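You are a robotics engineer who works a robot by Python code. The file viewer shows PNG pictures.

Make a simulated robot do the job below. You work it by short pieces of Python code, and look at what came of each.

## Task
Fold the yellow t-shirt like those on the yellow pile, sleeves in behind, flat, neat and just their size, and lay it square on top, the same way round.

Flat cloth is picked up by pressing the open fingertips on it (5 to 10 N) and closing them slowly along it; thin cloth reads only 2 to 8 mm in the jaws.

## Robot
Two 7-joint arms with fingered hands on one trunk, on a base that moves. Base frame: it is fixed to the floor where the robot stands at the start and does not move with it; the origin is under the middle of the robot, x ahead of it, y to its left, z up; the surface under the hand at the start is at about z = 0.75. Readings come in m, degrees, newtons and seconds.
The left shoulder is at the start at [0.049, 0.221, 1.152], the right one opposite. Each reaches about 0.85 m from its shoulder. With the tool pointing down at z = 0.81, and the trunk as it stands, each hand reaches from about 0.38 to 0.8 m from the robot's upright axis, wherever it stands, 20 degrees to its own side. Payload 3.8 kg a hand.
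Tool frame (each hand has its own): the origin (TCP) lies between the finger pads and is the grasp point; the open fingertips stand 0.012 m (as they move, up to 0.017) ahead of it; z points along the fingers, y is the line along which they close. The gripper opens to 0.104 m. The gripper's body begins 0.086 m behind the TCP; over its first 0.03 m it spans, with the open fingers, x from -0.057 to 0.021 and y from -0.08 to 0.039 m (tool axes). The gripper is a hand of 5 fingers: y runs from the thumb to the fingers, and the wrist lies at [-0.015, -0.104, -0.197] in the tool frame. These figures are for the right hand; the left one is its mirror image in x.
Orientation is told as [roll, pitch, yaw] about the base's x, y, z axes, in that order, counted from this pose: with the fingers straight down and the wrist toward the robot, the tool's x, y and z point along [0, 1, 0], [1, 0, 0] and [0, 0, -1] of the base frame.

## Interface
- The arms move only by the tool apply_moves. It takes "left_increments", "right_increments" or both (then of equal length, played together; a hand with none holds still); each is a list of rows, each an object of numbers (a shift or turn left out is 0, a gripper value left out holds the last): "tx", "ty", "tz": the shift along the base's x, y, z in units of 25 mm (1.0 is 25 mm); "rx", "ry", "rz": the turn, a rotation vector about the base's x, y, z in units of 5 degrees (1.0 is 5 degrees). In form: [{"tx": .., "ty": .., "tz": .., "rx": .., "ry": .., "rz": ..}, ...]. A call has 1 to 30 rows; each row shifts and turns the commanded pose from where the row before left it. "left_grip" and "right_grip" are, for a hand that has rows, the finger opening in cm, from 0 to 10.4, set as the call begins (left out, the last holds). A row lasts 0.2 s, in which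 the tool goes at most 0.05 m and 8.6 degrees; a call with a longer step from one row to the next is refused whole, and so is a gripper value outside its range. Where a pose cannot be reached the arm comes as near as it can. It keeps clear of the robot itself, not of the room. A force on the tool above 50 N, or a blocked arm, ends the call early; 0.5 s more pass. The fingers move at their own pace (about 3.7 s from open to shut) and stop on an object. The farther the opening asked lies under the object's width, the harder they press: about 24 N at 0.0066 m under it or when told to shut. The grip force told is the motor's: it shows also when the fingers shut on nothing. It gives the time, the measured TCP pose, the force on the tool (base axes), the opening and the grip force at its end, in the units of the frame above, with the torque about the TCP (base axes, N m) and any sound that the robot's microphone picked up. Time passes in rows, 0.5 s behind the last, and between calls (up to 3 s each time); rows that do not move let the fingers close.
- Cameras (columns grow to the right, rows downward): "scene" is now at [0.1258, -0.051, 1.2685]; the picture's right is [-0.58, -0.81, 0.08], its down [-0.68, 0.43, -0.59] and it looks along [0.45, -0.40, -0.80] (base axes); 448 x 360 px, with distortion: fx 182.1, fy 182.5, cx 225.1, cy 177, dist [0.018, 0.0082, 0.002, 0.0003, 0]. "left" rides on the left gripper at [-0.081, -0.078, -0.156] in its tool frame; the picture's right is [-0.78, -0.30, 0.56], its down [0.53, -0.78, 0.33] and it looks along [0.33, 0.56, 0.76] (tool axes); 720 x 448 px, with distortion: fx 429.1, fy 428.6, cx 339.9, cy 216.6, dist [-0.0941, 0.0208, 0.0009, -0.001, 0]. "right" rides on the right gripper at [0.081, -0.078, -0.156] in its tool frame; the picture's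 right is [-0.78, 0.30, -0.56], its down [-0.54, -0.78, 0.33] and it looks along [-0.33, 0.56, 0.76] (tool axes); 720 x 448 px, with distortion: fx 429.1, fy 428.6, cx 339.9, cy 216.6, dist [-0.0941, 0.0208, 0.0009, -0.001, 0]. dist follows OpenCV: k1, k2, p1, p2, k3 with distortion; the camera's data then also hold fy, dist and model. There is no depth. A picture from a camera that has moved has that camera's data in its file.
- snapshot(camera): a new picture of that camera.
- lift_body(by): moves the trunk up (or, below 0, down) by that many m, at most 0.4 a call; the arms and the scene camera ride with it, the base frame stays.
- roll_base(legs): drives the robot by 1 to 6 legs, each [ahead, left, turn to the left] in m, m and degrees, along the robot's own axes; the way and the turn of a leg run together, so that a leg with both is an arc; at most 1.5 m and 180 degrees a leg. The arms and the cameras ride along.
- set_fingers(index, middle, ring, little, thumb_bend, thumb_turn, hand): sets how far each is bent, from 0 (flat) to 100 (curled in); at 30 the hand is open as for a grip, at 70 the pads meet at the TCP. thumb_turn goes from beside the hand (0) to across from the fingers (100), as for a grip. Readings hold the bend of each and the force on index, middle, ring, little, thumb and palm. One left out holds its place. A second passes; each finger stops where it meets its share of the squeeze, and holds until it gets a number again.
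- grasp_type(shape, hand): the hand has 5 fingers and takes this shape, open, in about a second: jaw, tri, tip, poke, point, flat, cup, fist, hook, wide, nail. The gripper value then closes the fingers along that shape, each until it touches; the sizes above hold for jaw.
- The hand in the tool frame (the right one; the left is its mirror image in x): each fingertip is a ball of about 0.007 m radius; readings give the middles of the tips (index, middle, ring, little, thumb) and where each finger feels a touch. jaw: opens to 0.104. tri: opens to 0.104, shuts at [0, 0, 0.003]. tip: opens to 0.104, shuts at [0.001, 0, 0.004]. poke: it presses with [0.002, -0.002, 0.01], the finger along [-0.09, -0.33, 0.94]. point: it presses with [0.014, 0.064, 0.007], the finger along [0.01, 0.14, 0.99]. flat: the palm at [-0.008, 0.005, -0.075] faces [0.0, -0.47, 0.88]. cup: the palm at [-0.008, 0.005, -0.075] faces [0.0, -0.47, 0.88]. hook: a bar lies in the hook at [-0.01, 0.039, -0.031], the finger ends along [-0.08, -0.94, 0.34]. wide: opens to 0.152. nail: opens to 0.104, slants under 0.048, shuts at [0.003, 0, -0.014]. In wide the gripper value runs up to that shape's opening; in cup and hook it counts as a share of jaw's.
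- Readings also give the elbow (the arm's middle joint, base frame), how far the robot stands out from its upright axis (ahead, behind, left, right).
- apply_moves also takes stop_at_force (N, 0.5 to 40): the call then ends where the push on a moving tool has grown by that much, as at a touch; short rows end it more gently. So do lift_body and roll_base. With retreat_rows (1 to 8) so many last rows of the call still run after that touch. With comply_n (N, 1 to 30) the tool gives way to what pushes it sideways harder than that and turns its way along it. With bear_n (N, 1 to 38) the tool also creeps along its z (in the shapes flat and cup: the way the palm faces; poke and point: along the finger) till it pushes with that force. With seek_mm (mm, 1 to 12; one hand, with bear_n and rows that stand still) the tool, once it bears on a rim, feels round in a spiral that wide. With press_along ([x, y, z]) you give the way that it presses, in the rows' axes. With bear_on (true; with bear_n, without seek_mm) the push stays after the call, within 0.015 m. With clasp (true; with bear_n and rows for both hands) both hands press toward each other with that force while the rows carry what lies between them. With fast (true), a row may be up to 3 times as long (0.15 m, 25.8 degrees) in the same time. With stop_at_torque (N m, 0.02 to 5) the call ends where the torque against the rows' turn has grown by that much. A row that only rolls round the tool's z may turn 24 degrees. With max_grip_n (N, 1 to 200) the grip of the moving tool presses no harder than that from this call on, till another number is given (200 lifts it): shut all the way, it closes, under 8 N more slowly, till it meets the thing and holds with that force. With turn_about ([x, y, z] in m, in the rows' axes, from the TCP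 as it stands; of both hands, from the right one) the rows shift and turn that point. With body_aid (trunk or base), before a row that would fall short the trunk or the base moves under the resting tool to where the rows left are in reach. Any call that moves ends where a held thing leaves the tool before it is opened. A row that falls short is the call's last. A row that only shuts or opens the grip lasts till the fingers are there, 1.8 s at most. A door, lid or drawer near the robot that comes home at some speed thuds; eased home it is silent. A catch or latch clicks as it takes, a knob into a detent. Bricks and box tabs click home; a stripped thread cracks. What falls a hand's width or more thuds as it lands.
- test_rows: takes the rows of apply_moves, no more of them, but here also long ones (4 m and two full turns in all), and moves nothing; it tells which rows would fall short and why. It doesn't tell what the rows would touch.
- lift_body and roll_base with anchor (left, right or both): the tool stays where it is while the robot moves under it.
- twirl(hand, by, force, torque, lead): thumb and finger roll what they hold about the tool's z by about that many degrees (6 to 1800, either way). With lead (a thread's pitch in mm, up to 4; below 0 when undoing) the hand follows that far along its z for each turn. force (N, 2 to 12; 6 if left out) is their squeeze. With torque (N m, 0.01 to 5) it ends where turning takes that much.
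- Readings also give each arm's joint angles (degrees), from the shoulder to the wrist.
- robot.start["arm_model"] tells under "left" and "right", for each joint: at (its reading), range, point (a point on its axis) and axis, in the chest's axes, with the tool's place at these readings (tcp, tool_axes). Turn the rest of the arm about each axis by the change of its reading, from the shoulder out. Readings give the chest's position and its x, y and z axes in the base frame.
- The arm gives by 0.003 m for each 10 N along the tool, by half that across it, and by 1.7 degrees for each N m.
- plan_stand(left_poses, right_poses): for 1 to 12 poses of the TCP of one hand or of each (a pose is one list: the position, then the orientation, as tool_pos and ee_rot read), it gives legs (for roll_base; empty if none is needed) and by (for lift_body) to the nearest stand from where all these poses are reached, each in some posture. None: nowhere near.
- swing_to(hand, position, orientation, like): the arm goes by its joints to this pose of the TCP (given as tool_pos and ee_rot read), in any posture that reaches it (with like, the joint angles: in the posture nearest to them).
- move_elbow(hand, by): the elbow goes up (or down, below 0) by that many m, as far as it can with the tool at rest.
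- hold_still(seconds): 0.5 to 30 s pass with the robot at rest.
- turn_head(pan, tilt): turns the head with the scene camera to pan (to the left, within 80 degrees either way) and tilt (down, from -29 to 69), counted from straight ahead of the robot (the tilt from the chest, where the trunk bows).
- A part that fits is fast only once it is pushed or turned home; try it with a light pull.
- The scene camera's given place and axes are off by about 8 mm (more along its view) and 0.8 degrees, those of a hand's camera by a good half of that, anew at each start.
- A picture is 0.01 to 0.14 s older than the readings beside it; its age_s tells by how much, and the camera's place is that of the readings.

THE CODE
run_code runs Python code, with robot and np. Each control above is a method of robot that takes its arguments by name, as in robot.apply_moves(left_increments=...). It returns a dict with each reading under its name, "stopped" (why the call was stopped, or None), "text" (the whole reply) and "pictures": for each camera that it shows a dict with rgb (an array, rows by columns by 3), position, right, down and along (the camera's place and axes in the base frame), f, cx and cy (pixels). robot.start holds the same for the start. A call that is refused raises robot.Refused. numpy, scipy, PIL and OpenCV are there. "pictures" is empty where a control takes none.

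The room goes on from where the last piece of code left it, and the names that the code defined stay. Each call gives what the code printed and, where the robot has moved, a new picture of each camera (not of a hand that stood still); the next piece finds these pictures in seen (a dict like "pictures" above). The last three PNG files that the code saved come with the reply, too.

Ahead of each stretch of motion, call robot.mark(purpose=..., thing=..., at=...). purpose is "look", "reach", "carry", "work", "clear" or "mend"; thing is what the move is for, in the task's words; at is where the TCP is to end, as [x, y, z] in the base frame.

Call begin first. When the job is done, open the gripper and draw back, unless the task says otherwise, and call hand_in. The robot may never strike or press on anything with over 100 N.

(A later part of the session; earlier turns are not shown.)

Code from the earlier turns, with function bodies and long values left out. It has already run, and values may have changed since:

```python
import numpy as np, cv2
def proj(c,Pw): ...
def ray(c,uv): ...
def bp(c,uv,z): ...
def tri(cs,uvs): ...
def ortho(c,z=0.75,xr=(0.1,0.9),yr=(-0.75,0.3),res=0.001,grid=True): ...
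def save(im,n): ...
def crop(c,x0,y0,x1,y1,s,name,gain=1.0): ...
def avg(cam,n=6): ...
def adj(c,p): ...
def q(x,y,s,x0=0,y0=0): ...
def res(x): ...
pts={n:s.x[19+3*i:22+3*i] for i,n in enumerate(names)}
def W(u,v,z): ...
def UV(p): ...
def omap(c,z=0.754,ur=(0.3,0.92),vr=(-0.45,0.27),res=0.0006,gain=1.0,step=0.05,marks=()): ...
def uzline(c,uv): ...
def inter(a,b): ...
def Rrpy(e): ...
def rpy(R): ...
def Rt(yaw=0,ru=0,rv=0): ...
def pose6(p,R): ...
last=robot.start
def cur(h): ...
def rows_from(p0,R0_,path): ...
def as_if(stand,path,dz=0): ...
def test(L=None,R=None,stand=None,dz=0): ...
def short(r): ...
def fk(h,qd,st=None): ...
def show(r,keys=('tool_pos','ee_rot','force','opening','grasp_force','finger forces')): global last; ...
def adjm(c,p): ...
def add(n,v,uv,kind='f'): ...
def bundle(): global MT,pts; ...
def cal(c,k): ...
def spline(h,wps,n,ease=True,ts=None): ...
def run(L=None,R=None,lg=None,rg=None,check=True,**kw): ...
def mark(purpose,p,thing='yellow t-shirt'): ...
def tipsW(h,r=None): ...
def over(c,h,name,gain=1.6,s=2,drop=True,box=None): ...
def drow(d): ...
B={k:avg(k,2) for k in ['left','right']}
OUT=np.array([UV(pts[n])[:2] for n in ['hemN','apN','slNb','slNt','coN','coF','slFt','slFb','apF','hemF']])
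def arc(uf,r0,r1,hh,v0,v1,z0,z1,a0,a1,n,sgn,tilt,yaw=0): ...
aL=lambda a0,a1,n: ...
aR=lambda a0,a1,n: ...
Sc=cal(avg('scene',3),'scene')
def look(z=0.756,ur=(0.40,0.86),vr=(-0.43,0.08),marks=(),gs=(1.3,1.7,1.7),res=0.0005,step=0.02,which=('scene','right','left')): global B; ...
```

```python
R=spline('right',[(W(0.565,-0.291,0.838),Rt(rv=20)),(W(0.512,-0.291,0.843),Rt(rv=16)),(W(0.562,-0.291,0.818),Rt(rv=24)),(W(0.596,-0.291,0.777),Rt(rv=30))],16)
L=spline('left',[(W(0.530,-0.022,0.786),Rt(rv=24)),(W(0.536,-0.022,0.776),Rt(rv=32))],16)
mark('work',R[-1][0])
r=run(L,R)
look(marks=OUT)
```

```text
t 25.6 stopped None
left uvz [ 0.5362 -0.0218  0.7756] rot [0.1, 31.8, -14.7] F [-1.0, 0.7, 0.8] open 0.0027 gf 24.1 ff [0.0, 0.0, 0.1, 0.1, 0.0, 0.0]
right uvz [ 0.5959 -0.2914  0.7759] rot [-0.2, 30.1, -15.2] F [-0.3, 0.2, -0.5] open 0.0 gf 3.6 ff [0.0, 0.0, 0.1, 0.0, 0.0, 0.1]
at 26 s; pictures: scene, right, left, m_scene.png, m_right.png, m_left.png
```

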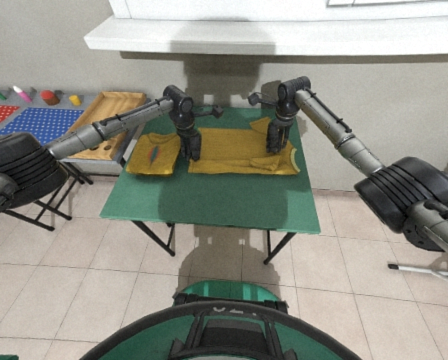

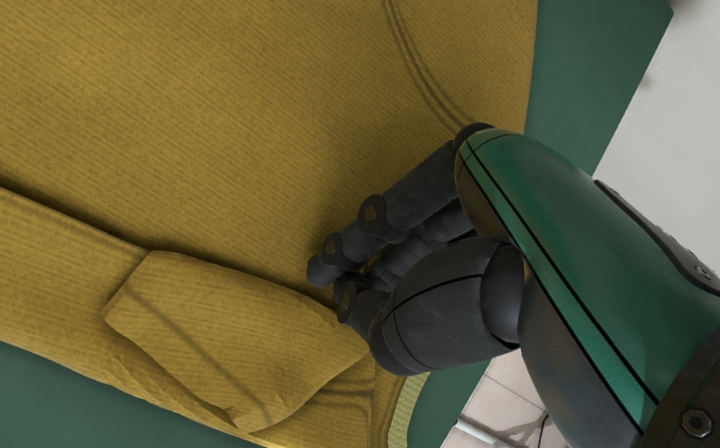

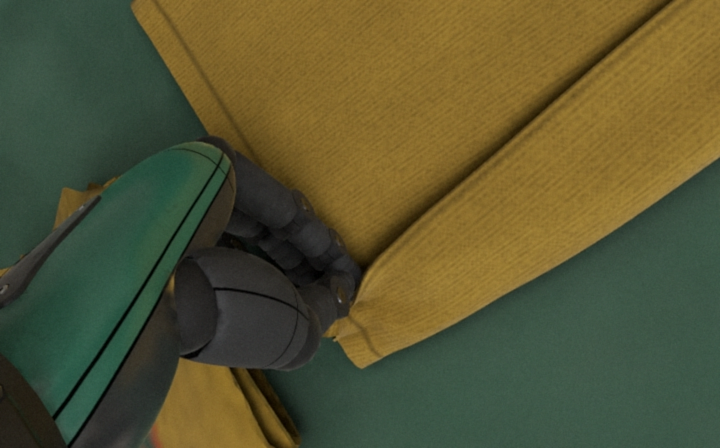

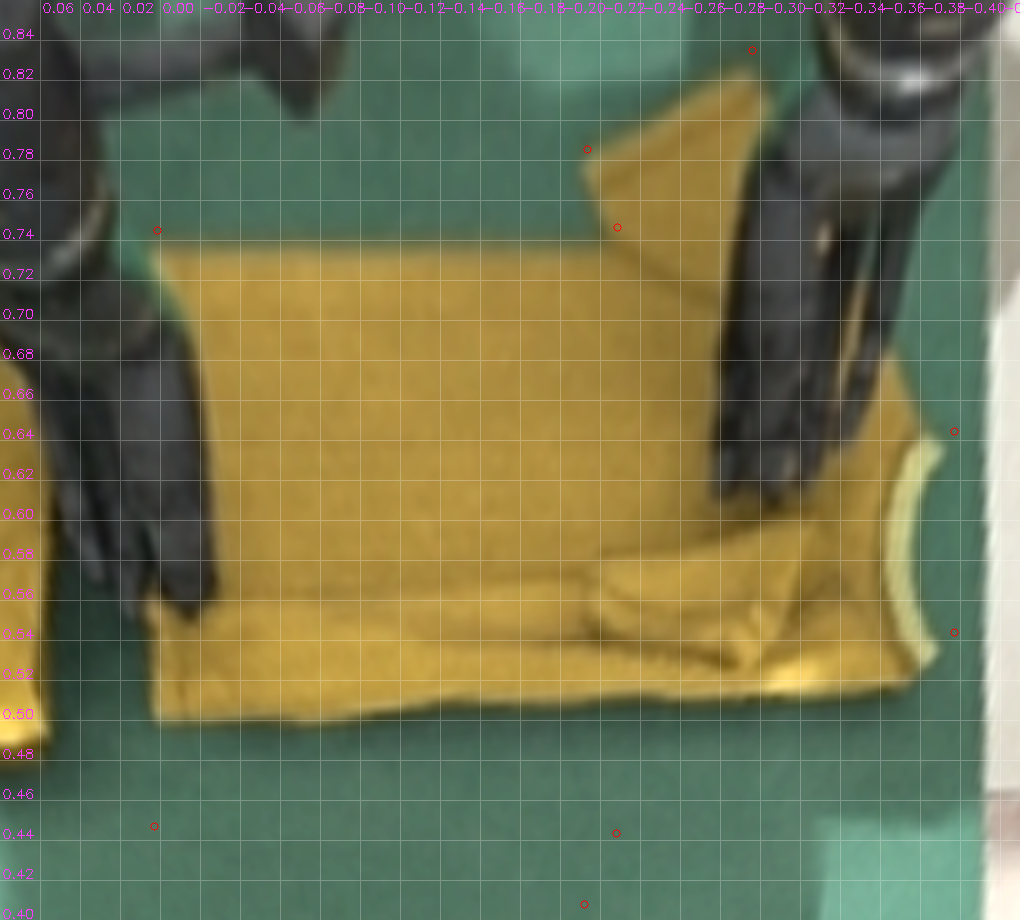

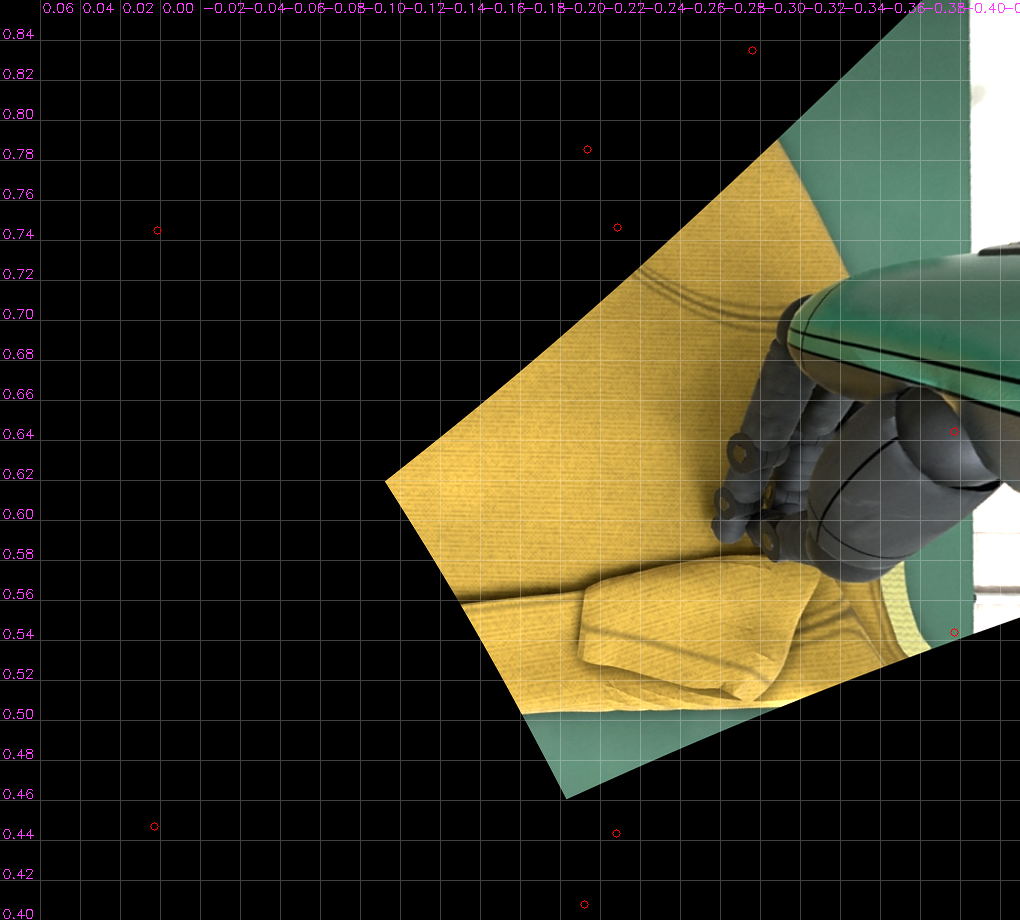

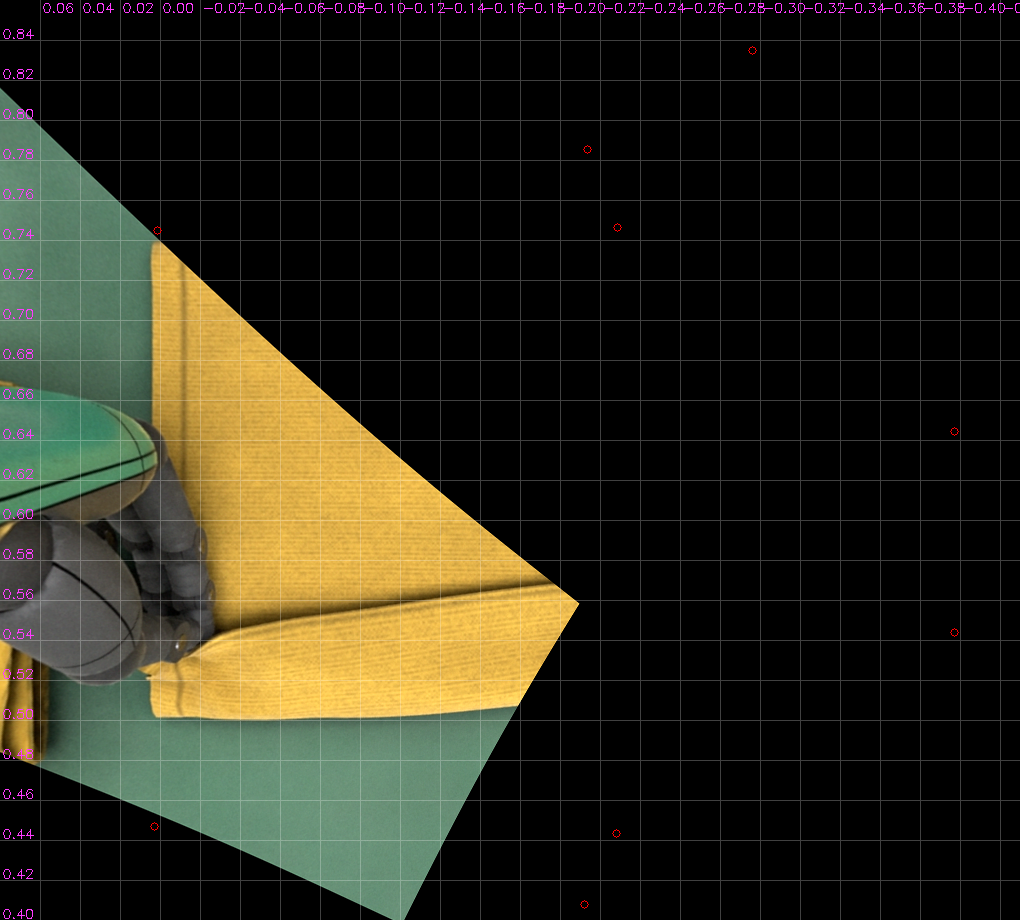

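```python
print(last['text'])
crop(B['right'],60,170,460,448,3,'c1.png',1.7); crop(B['left'],250,150,650,428,3,'c2.png',1.7); crop(B['scene'],170,100,320,200,7,'c3.png',1.4)
```

```text
time: 25.6
left_tool_pos: [0.5126, -0.1589, 0.7756]
left_ee_rot: [0.1, 31.8, -14.7]
left_force: [-1.0, 0.7, 0.8]
left_torque: [-0.11, -0.14, 0.02]
left_opening: 0.0027
left_grasp_force: 24.1
left_shape: jaw
left_bend: [67.0, 70.0, 71.0, 71.0, 75.0, 100.0]
left_finger forces: [0.0, 0.0, 0.1, 0.1, 0.0, 0.0]
left_fingertips: [[-0.0041, 0.01, 0.0042], [0.0097, 0.0067, 0.0031], [0.0269, 0.0031, -0.0006], [0.0414, 0.0063, -0.012], [-0.0011, 0.0046, -0.0021]]
left_joint angles: [71.3, 31.0, -74.8, 73.5, 64.7, -80.6, 40.7]
left_elbow: [0.3219, 0.1021, 1.041]
right_tool_pos: [0.501, -0.4348, 0.7759]
right_ee_rot: [-0.2, 30.1, -15.2]
right_force: [-0.3, 0.2, -0.5]
right_torque: [-0.04, -0.04, -0.01]
right_opening: 0.0
right_grasp_force: 3.6
right_shape: jaw
right_bend: [67.0, 71.0, 71.0, 71.0, 76.0, 100.0]
right_finger forces: [0.0, 0.0, 0.1, 0.0, 0.0, 0.1]
right_fingertips: [[0.011, 0.0046, 0.0052], [-0.0115, 0.0005, 0.003], [-0.0278, 0.0042, 0.0014], [-0.0435, 0.0054, -0.0121], [-0.0008, 0.0014, -0.0033]]
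right_joint angles: [63.0, 12.3, -45.2, 52.5, 38.8, -86.9, 25.5]
right_elbow: [0.1789, -0.491, 1.004]
left joints allow a turn about the tool's z of: [70.0, -70.0]
right joints allow a turn about the tool's z of: [40.0, -50.0]
trunk travel left (down, up): [-0.23, 0.227]
robot x, y, heading: [-0.0387, -0.1611, -14.4]
stands out: [0.68, 0.35, 0.42, 0.34]
chest position: [-0.036, -0.1641, 1.1575]
chest axes: [[0.9594, -0.2475, -0.1352], [0.2498, 0.9683, 0.0001], [0.1309, -0.0338, 0.9908]]
head pan, tilt: [4.1, 47.1]
at 26 s; pictures: c1.png, c2.png, c3.png
```

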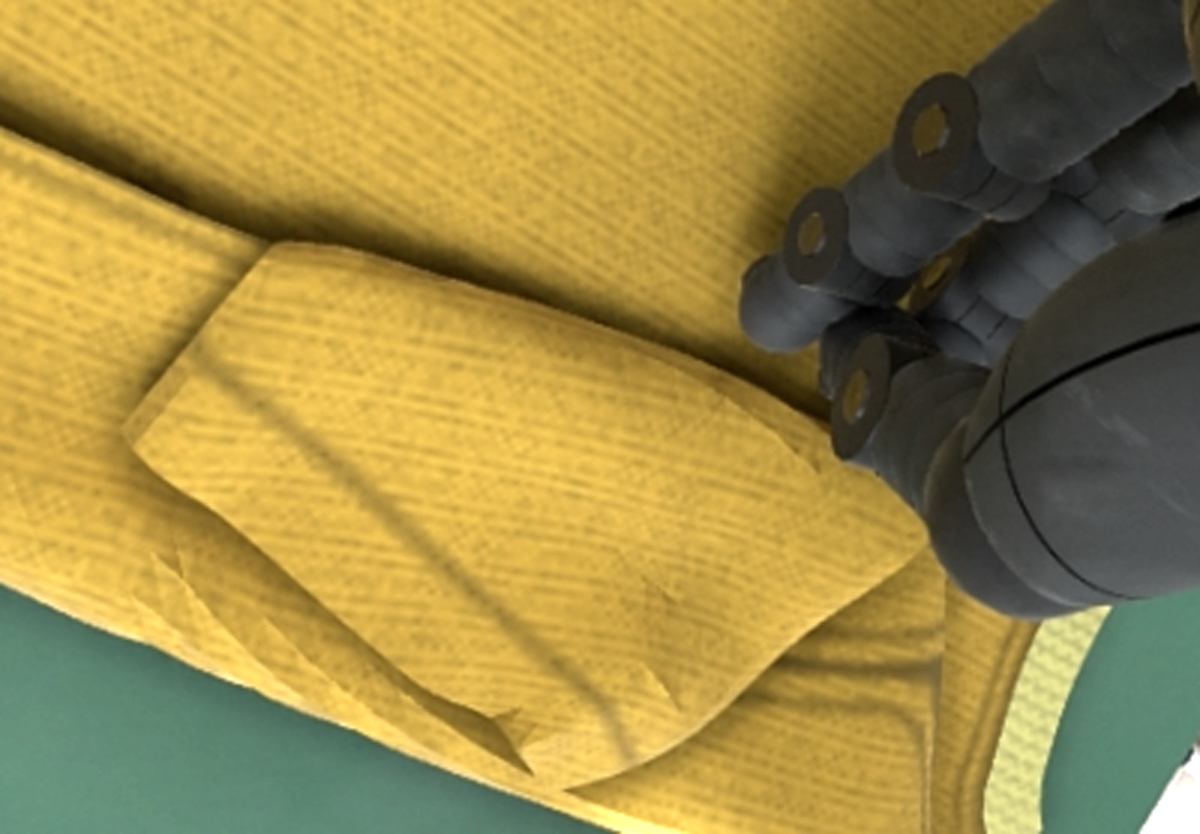

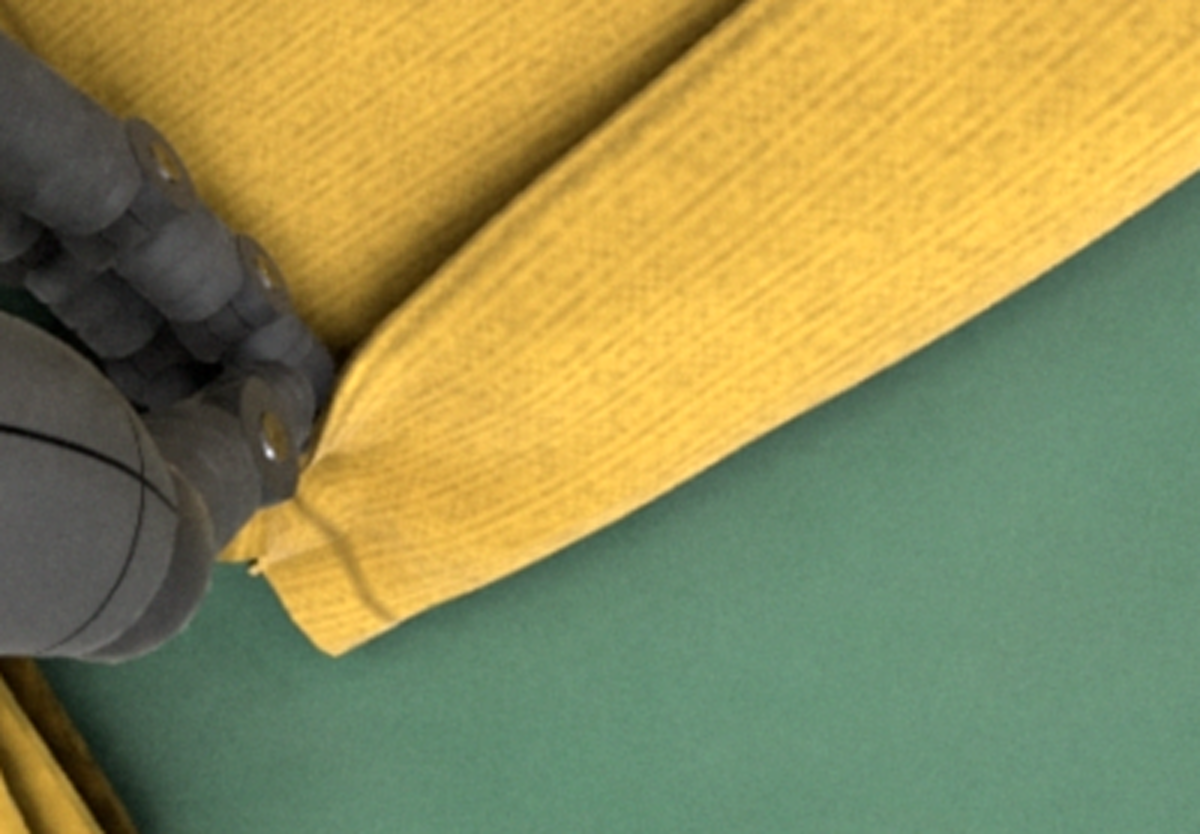

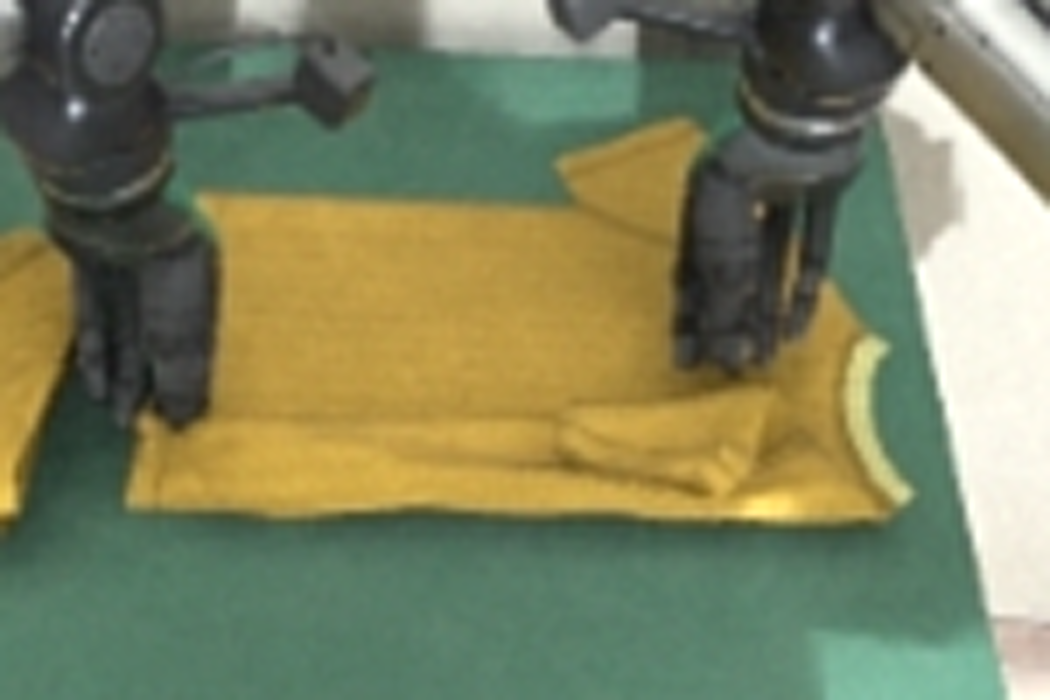

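```python
for n,a,b in [('B',(125,435),(560,455)),('T',(550,785),(722,497)),('creaseR',(930,545),(778,392)),('armpit',(272,243),(565,408))]:
    p,e=tri([B['right'],B['scene']],[q(*a,3,60,170),q(*b,7,170,100)]); print(n,UV(p).round(4),np.round(e,4))
Sc=cal(avg('scene',12),'scene'); crop(Sc,235,135,315,190,14,'c3.png',1.5)
```

```text
B [ 0.5373 -0.2109  0.7683] [0.0016 0.0016]
T [ 0.5168 -0.2896  0.7667] [0.0018 0.0018]
creaseR [ 0.5778 -0.3196  0.7755] [0.0029 0.0029]
armpit [ 0.5684 -0.2135  0.7682] [0.0017 0.0017]
at 26 s; pictures: c3.png
```

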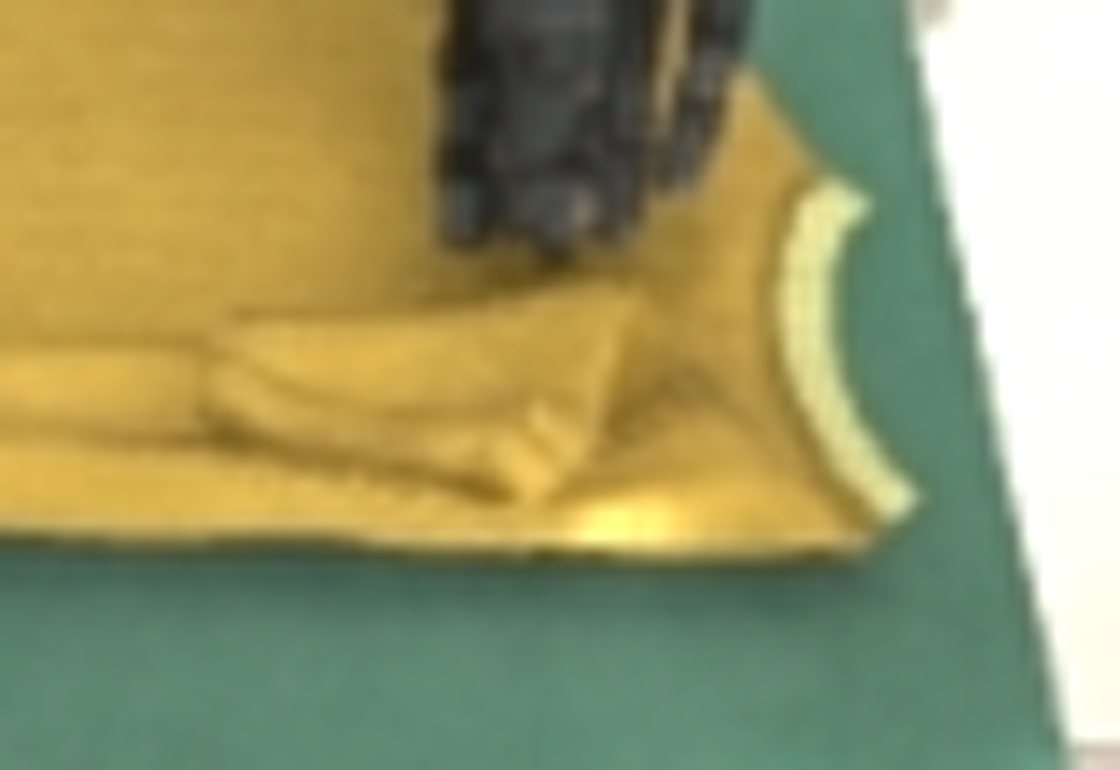

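```python
TB=np.array([0,-0.024,0.003])
def bythumb(u,v,z,R): return (W(u,v,z)-R@TB,R)
mark('mend',bythumb(0.529,-0.279,0.7615,Rt(rv=-18))[0],'near sleeve of the yellow t-shirt')
R=spline('right',[(W(0.592,-0.288,0.805),Rt(rv=18)),bythumb(0.532,-0.279,0.795,Rt(rv=-14)),bythumb(0.529,-0.279,0.7615,Rt(rv=-18))],13)
r=run(None,R,None,3.2)
print(UV(tipsW('right')).round(4))
c=cal(avg('right',2),'right'); crop(c,100,150,500,448,3,'c1.png',1.7)
```

```text
t 28.6 stopped None
left uvz [ 0.5363 -0.0216  0.7756] rot [0.1, 31.8, -14.7] F [-0.9, 0.7, 0.8] open 0.0027 gf 23.5 ff [0.1, 0.0, 0.0, 0.0, 0.0, 0.1]
right uvz [ 0.5502 -0.2785  0.7723] rot [0.1, -17.9, -14.9] F [0.0, -0.5, 0.5] open 0.0334 gf 0.0 ff [0.0, 0.0, 0.0, 0.1, 0.0, 0.1]
[[ 0.5728 -0.2726  0.7761]
 [ 0.5745 -0.2901  0.7759]
 [ 0.5725 -0.3069  0.78  ]
 [ 0.5705 -0.3204  0.7924]
 [ 0.5279 -0.2795  0.7636]]
at 29 s; pictures: scene, right, c1.png
```

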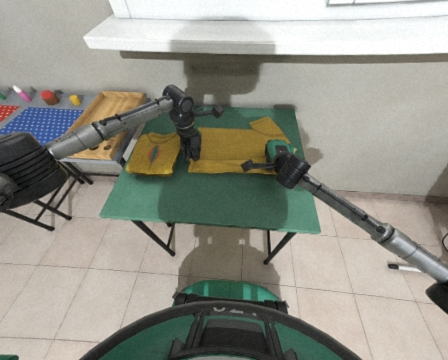

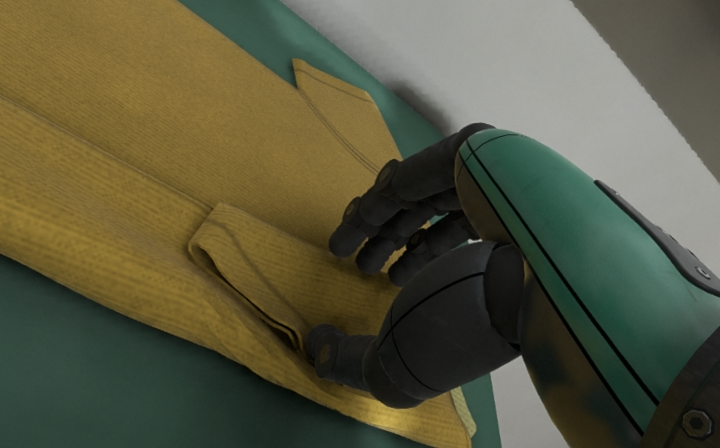

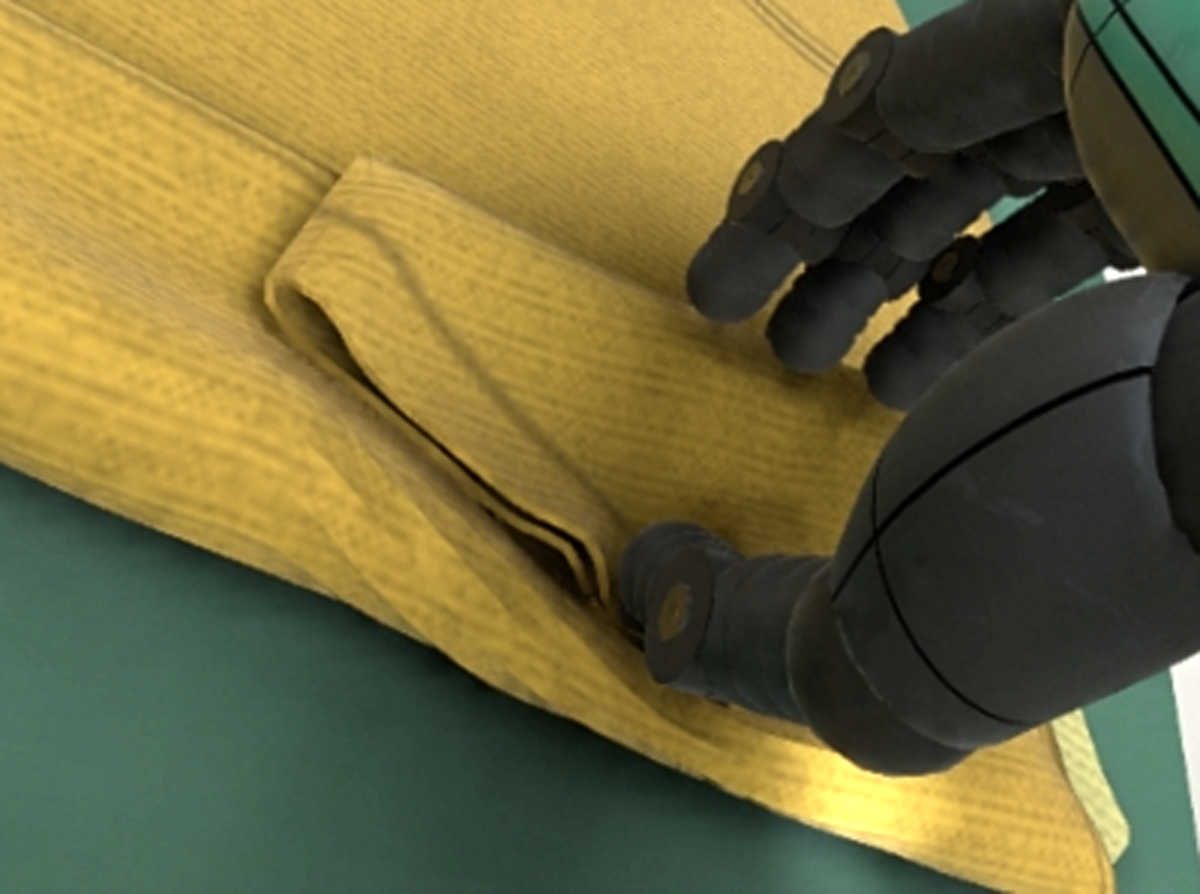

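```python
R=spline('right',[bythumb(0.497,-0.279,0.761,Rt(rv=-18))],6,ease=False)
r=run(None,R)
print(UV(tipsW('right')).round(4))
look(marks=OUT,which=('scene',))
c=cal(avg('right',2),'right'); crop(c,100,100,500,448,3,'c1.png',1.7)
```

```text
t 30.1 stopped None
left uvz [ 0.5363 -0.0217  0.7756] rot [0.1, 31.8, -14.7] F [-1.0, 0.7, 0.8] open 0.0027 gf 23.8 ff [0.0, 0.1, 0.0, 0.0, 0.0, 0.0]
right uvz [ 0.5189 -0.2787  0.7713] rot [0.2, -17.9, -14.9] F [0.0, -0.5, 0.3] open 0.0308 gf 0.0 ff [0.0, 0.0, 0.0, 0.1, 0.0, 0.0]
[[ 0.5415 -0.2728  0.7751]
 [ 0.5432 -0.2903  0.7749]
 [ 0.5412 -0.307   0.7789]
 [ 0.5392 -0.3205  0.7914]
 [ 0.4973 -0.2791  0.7607]]
at 30 s; pictures: scene, right, m_scene.png, c1.png
```

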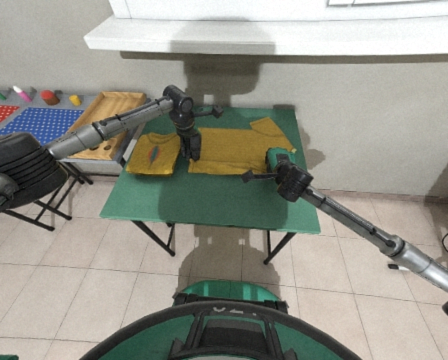

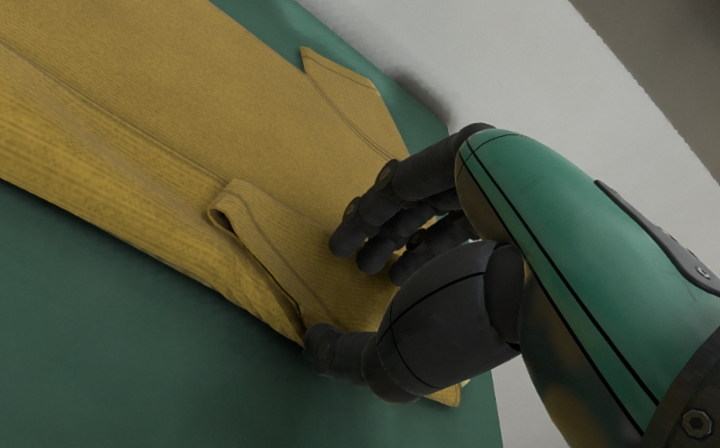

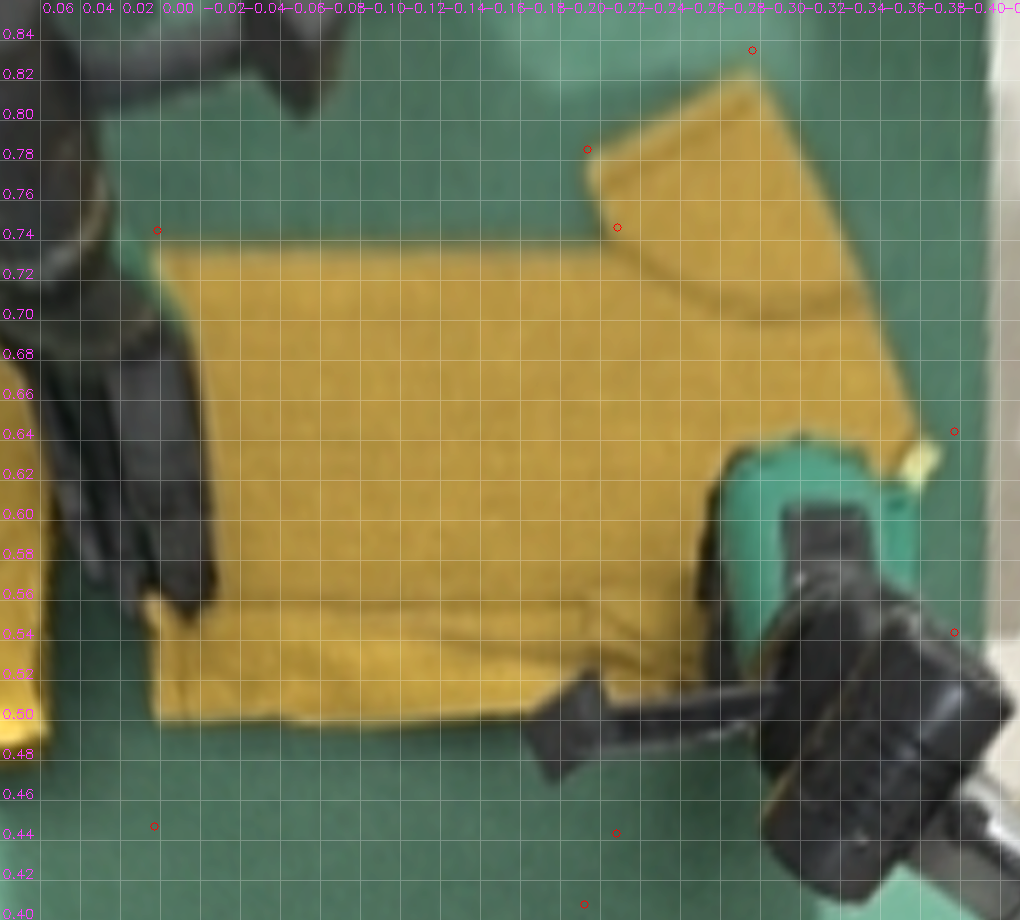

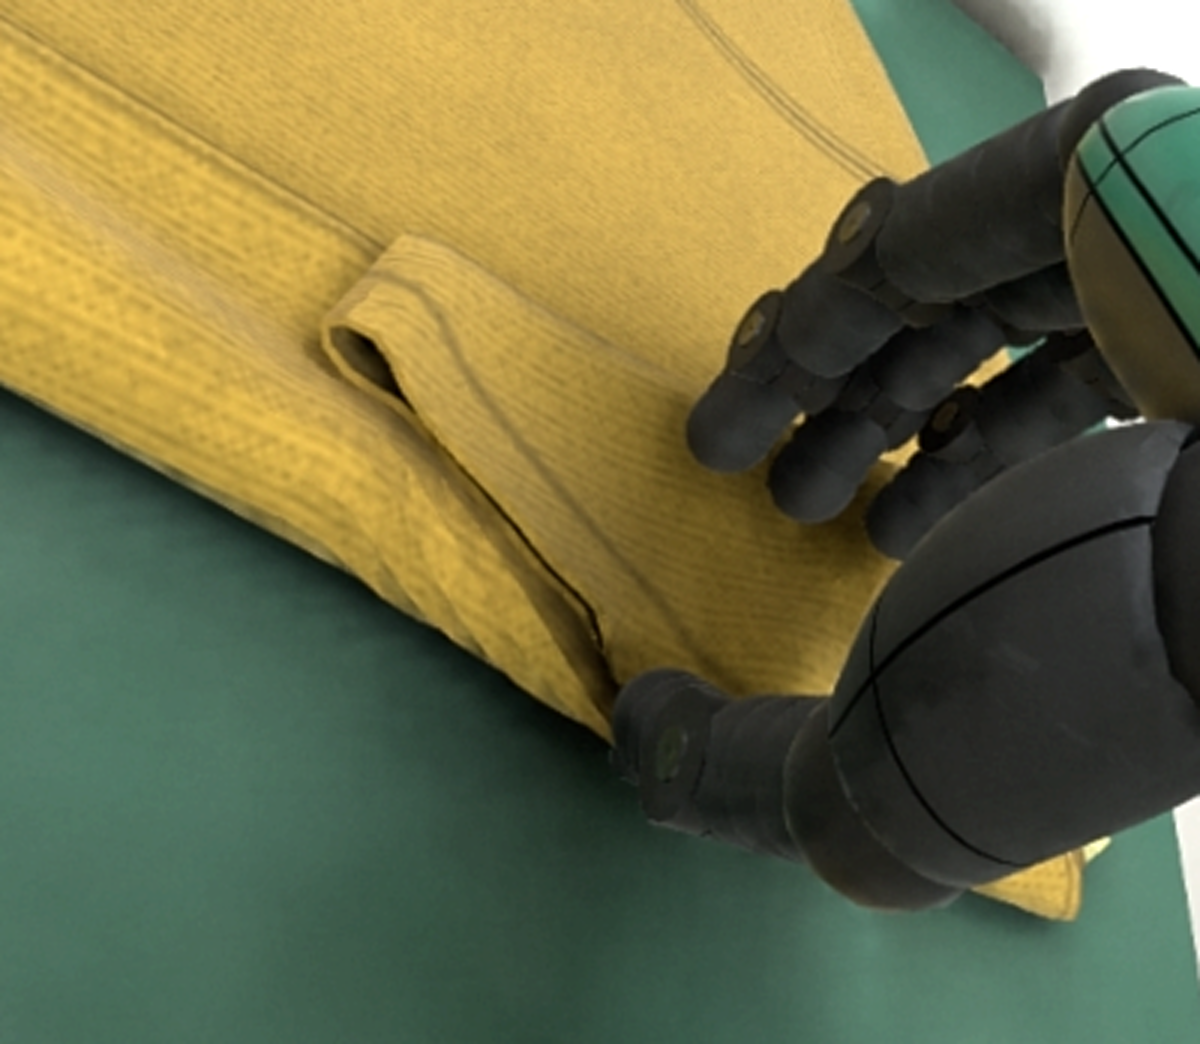

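```python
Rr=Rt(rv=-18)
R=[bythumb(0.499,-0.281,0.768,Rr),bythumb(0.506,-0.284,0.772,Rr),bythumb(0.513,-0.286,0.766,Rr),bythumb(0.513,-0.286,0.760,Rr),bythumb(0.510,-0.286,0.7575,Rr)]
R+=[bythumb(u,-0.286,z,Rr) for u,z in zip(np.linspace(0.504,0.474,6),np.linspace(0.757,0.755,6))]
mark('mend',R[-1][0],'near sleeve of the yellow t-shirt')
r=run(None,R)
print(UV(tipsW('right')).round(4))
look(marks=OUT,which=('scene',))
c=cal(avg('right',2),'right'); crop(c,100,100,500,448,3,'c1.png',1.7)
```

```text
t 32.8 stopped None
left uvz [ 0.5361 -0.0217  0.7757] rot [0.1, 31.8, -14.7] F [-1.0, 0.4, 0.8] open 0.0027 gf 23.8 ff [0.0, 0.0, 0.0, 0.0, 0.0, 0.0]
right uvz [ 0.4971 -0.2858  0.7676] rot [-0.4, -18.4, -14.8] F [1.4, -0.5, 4.8] open 0.0319 gf 0.1 ff [0.1, 0.1, 0.0, 0.1, 0.0, 0.0]
[[ 0.5197 -0.2799  0.7715]
 [ 0.5214 -0.2974  0.7716]
 [ 0.5193 -0.3141  0.7757]
 [ 0.5171 -0.3275  0.7883]
 [ 0.4761 -0.2866  0.7577]]
at 33 s; pictures: scene, right, m_scene.png, c1.png
```

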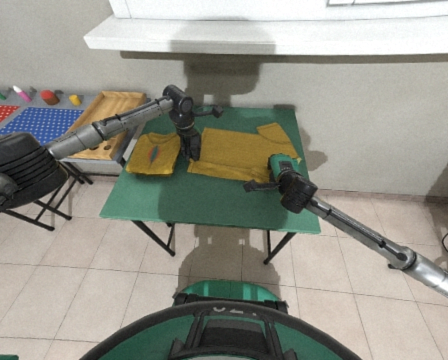

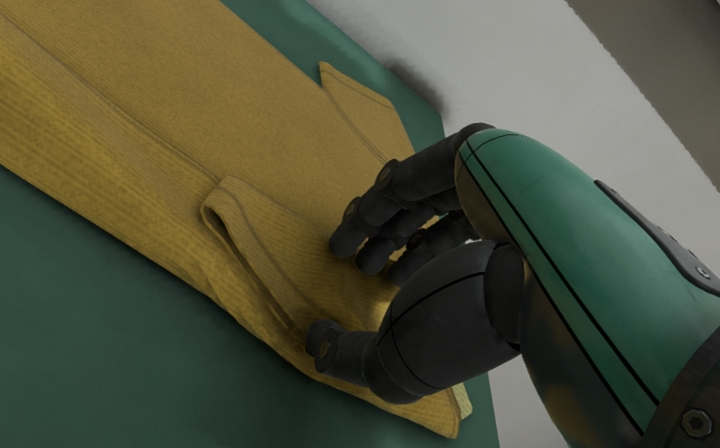

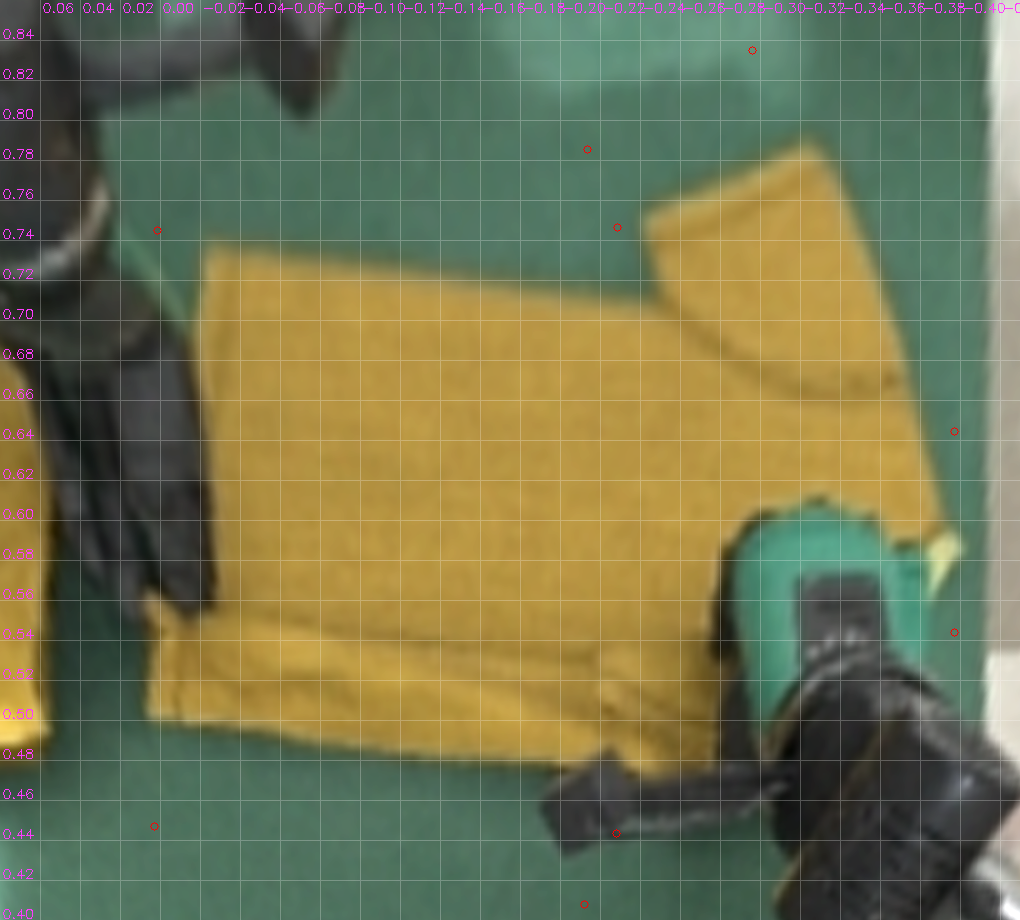

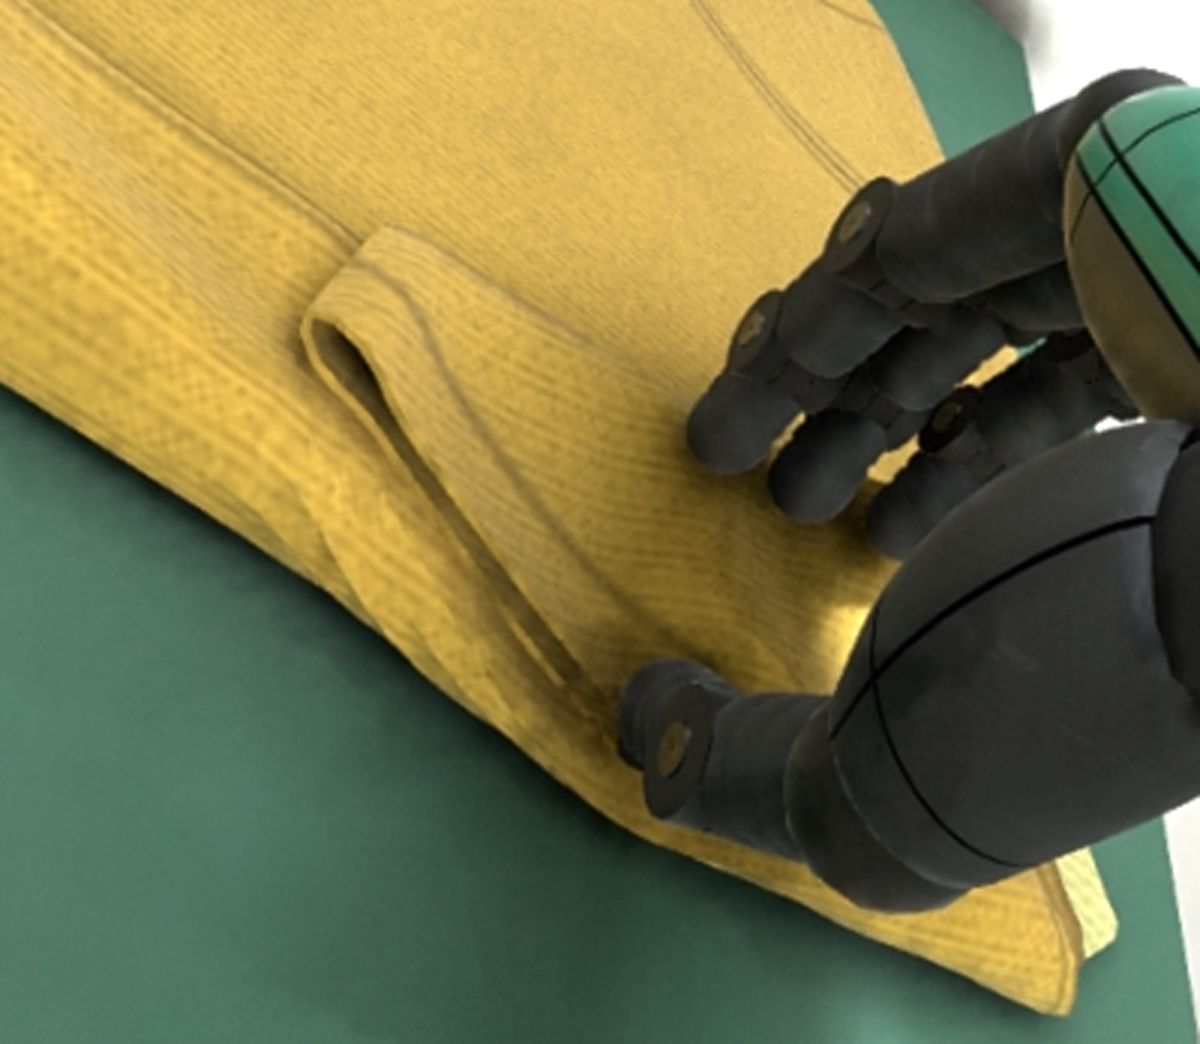

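```python
for xy in [(385,228),(550,330),(690,400),(305,325)]:
    print(UV(bp(c,[q(*xy,3,100,100)],0.766)[0]).round(4))
print('shoulder corner',UV(bp(c,[q(1070,1015,3,100,100)],0.754)[0]).round(4),'collar',UV(bp(c,[q(1117,925,3,100,100)],0.750)[0]).round(4))
FM=np.array([-0.010,0.0235,0.004])
def byfing(u,v,z,R): return (W(u,v,z)-R@FM,R)
R=spline('right',[bythumb(0.478,-0.285,0.778,Rt(yaw=-2,rv=-14)),byfing(0.548,-0.285,0.795,Rt(yaw=-6,rv=4)),byfing(0.556,-0.285,0.785,Rt(yaw=-6.5,rv=14))],9)
mark('mend',R[-1][0],'near sleeve of the yellow t-shirt')
r=run(None,R)
look(z=0.765,marks=UV(tipsW('right')),which=('scene','right'),ur=(0.38,0.82))
```

```text
[ 0.5203 -0.2166  0.766 ]
[ 0.5216 -0.2453  0.766 ]
[ 0.5263 -0.2716  0.766 ]
[ 0.4952 -0.2136  0.766 ]
shoulder corner [ 0.4642 -0.3677  0.754 ] collar [ 0.4882 -0.388   0.75  ]
t 35.4 stopped None
left uvz [ 0.5363 -0.0219  0.7763] rot [0.1, 32.3, -14.7] F [-0.9, 0.7, 0.6] open 0.0027 gf 24.2 ff [0.0, 0.0, 0.0, 0.0, 0.0, 0.0]
right uvz [ 0.5347 -0.2723  0.792 ] rot [-1.5, 14.2, -21.4] F [-0.3, 0.2, -0.1] open 0.0327 gf 0.1 ff [0.0, 0.0, 0.0, 0.0, 0.0, 0.0]
at 35 s; pictures: scene, right, m_scene.png, m_right.png
```

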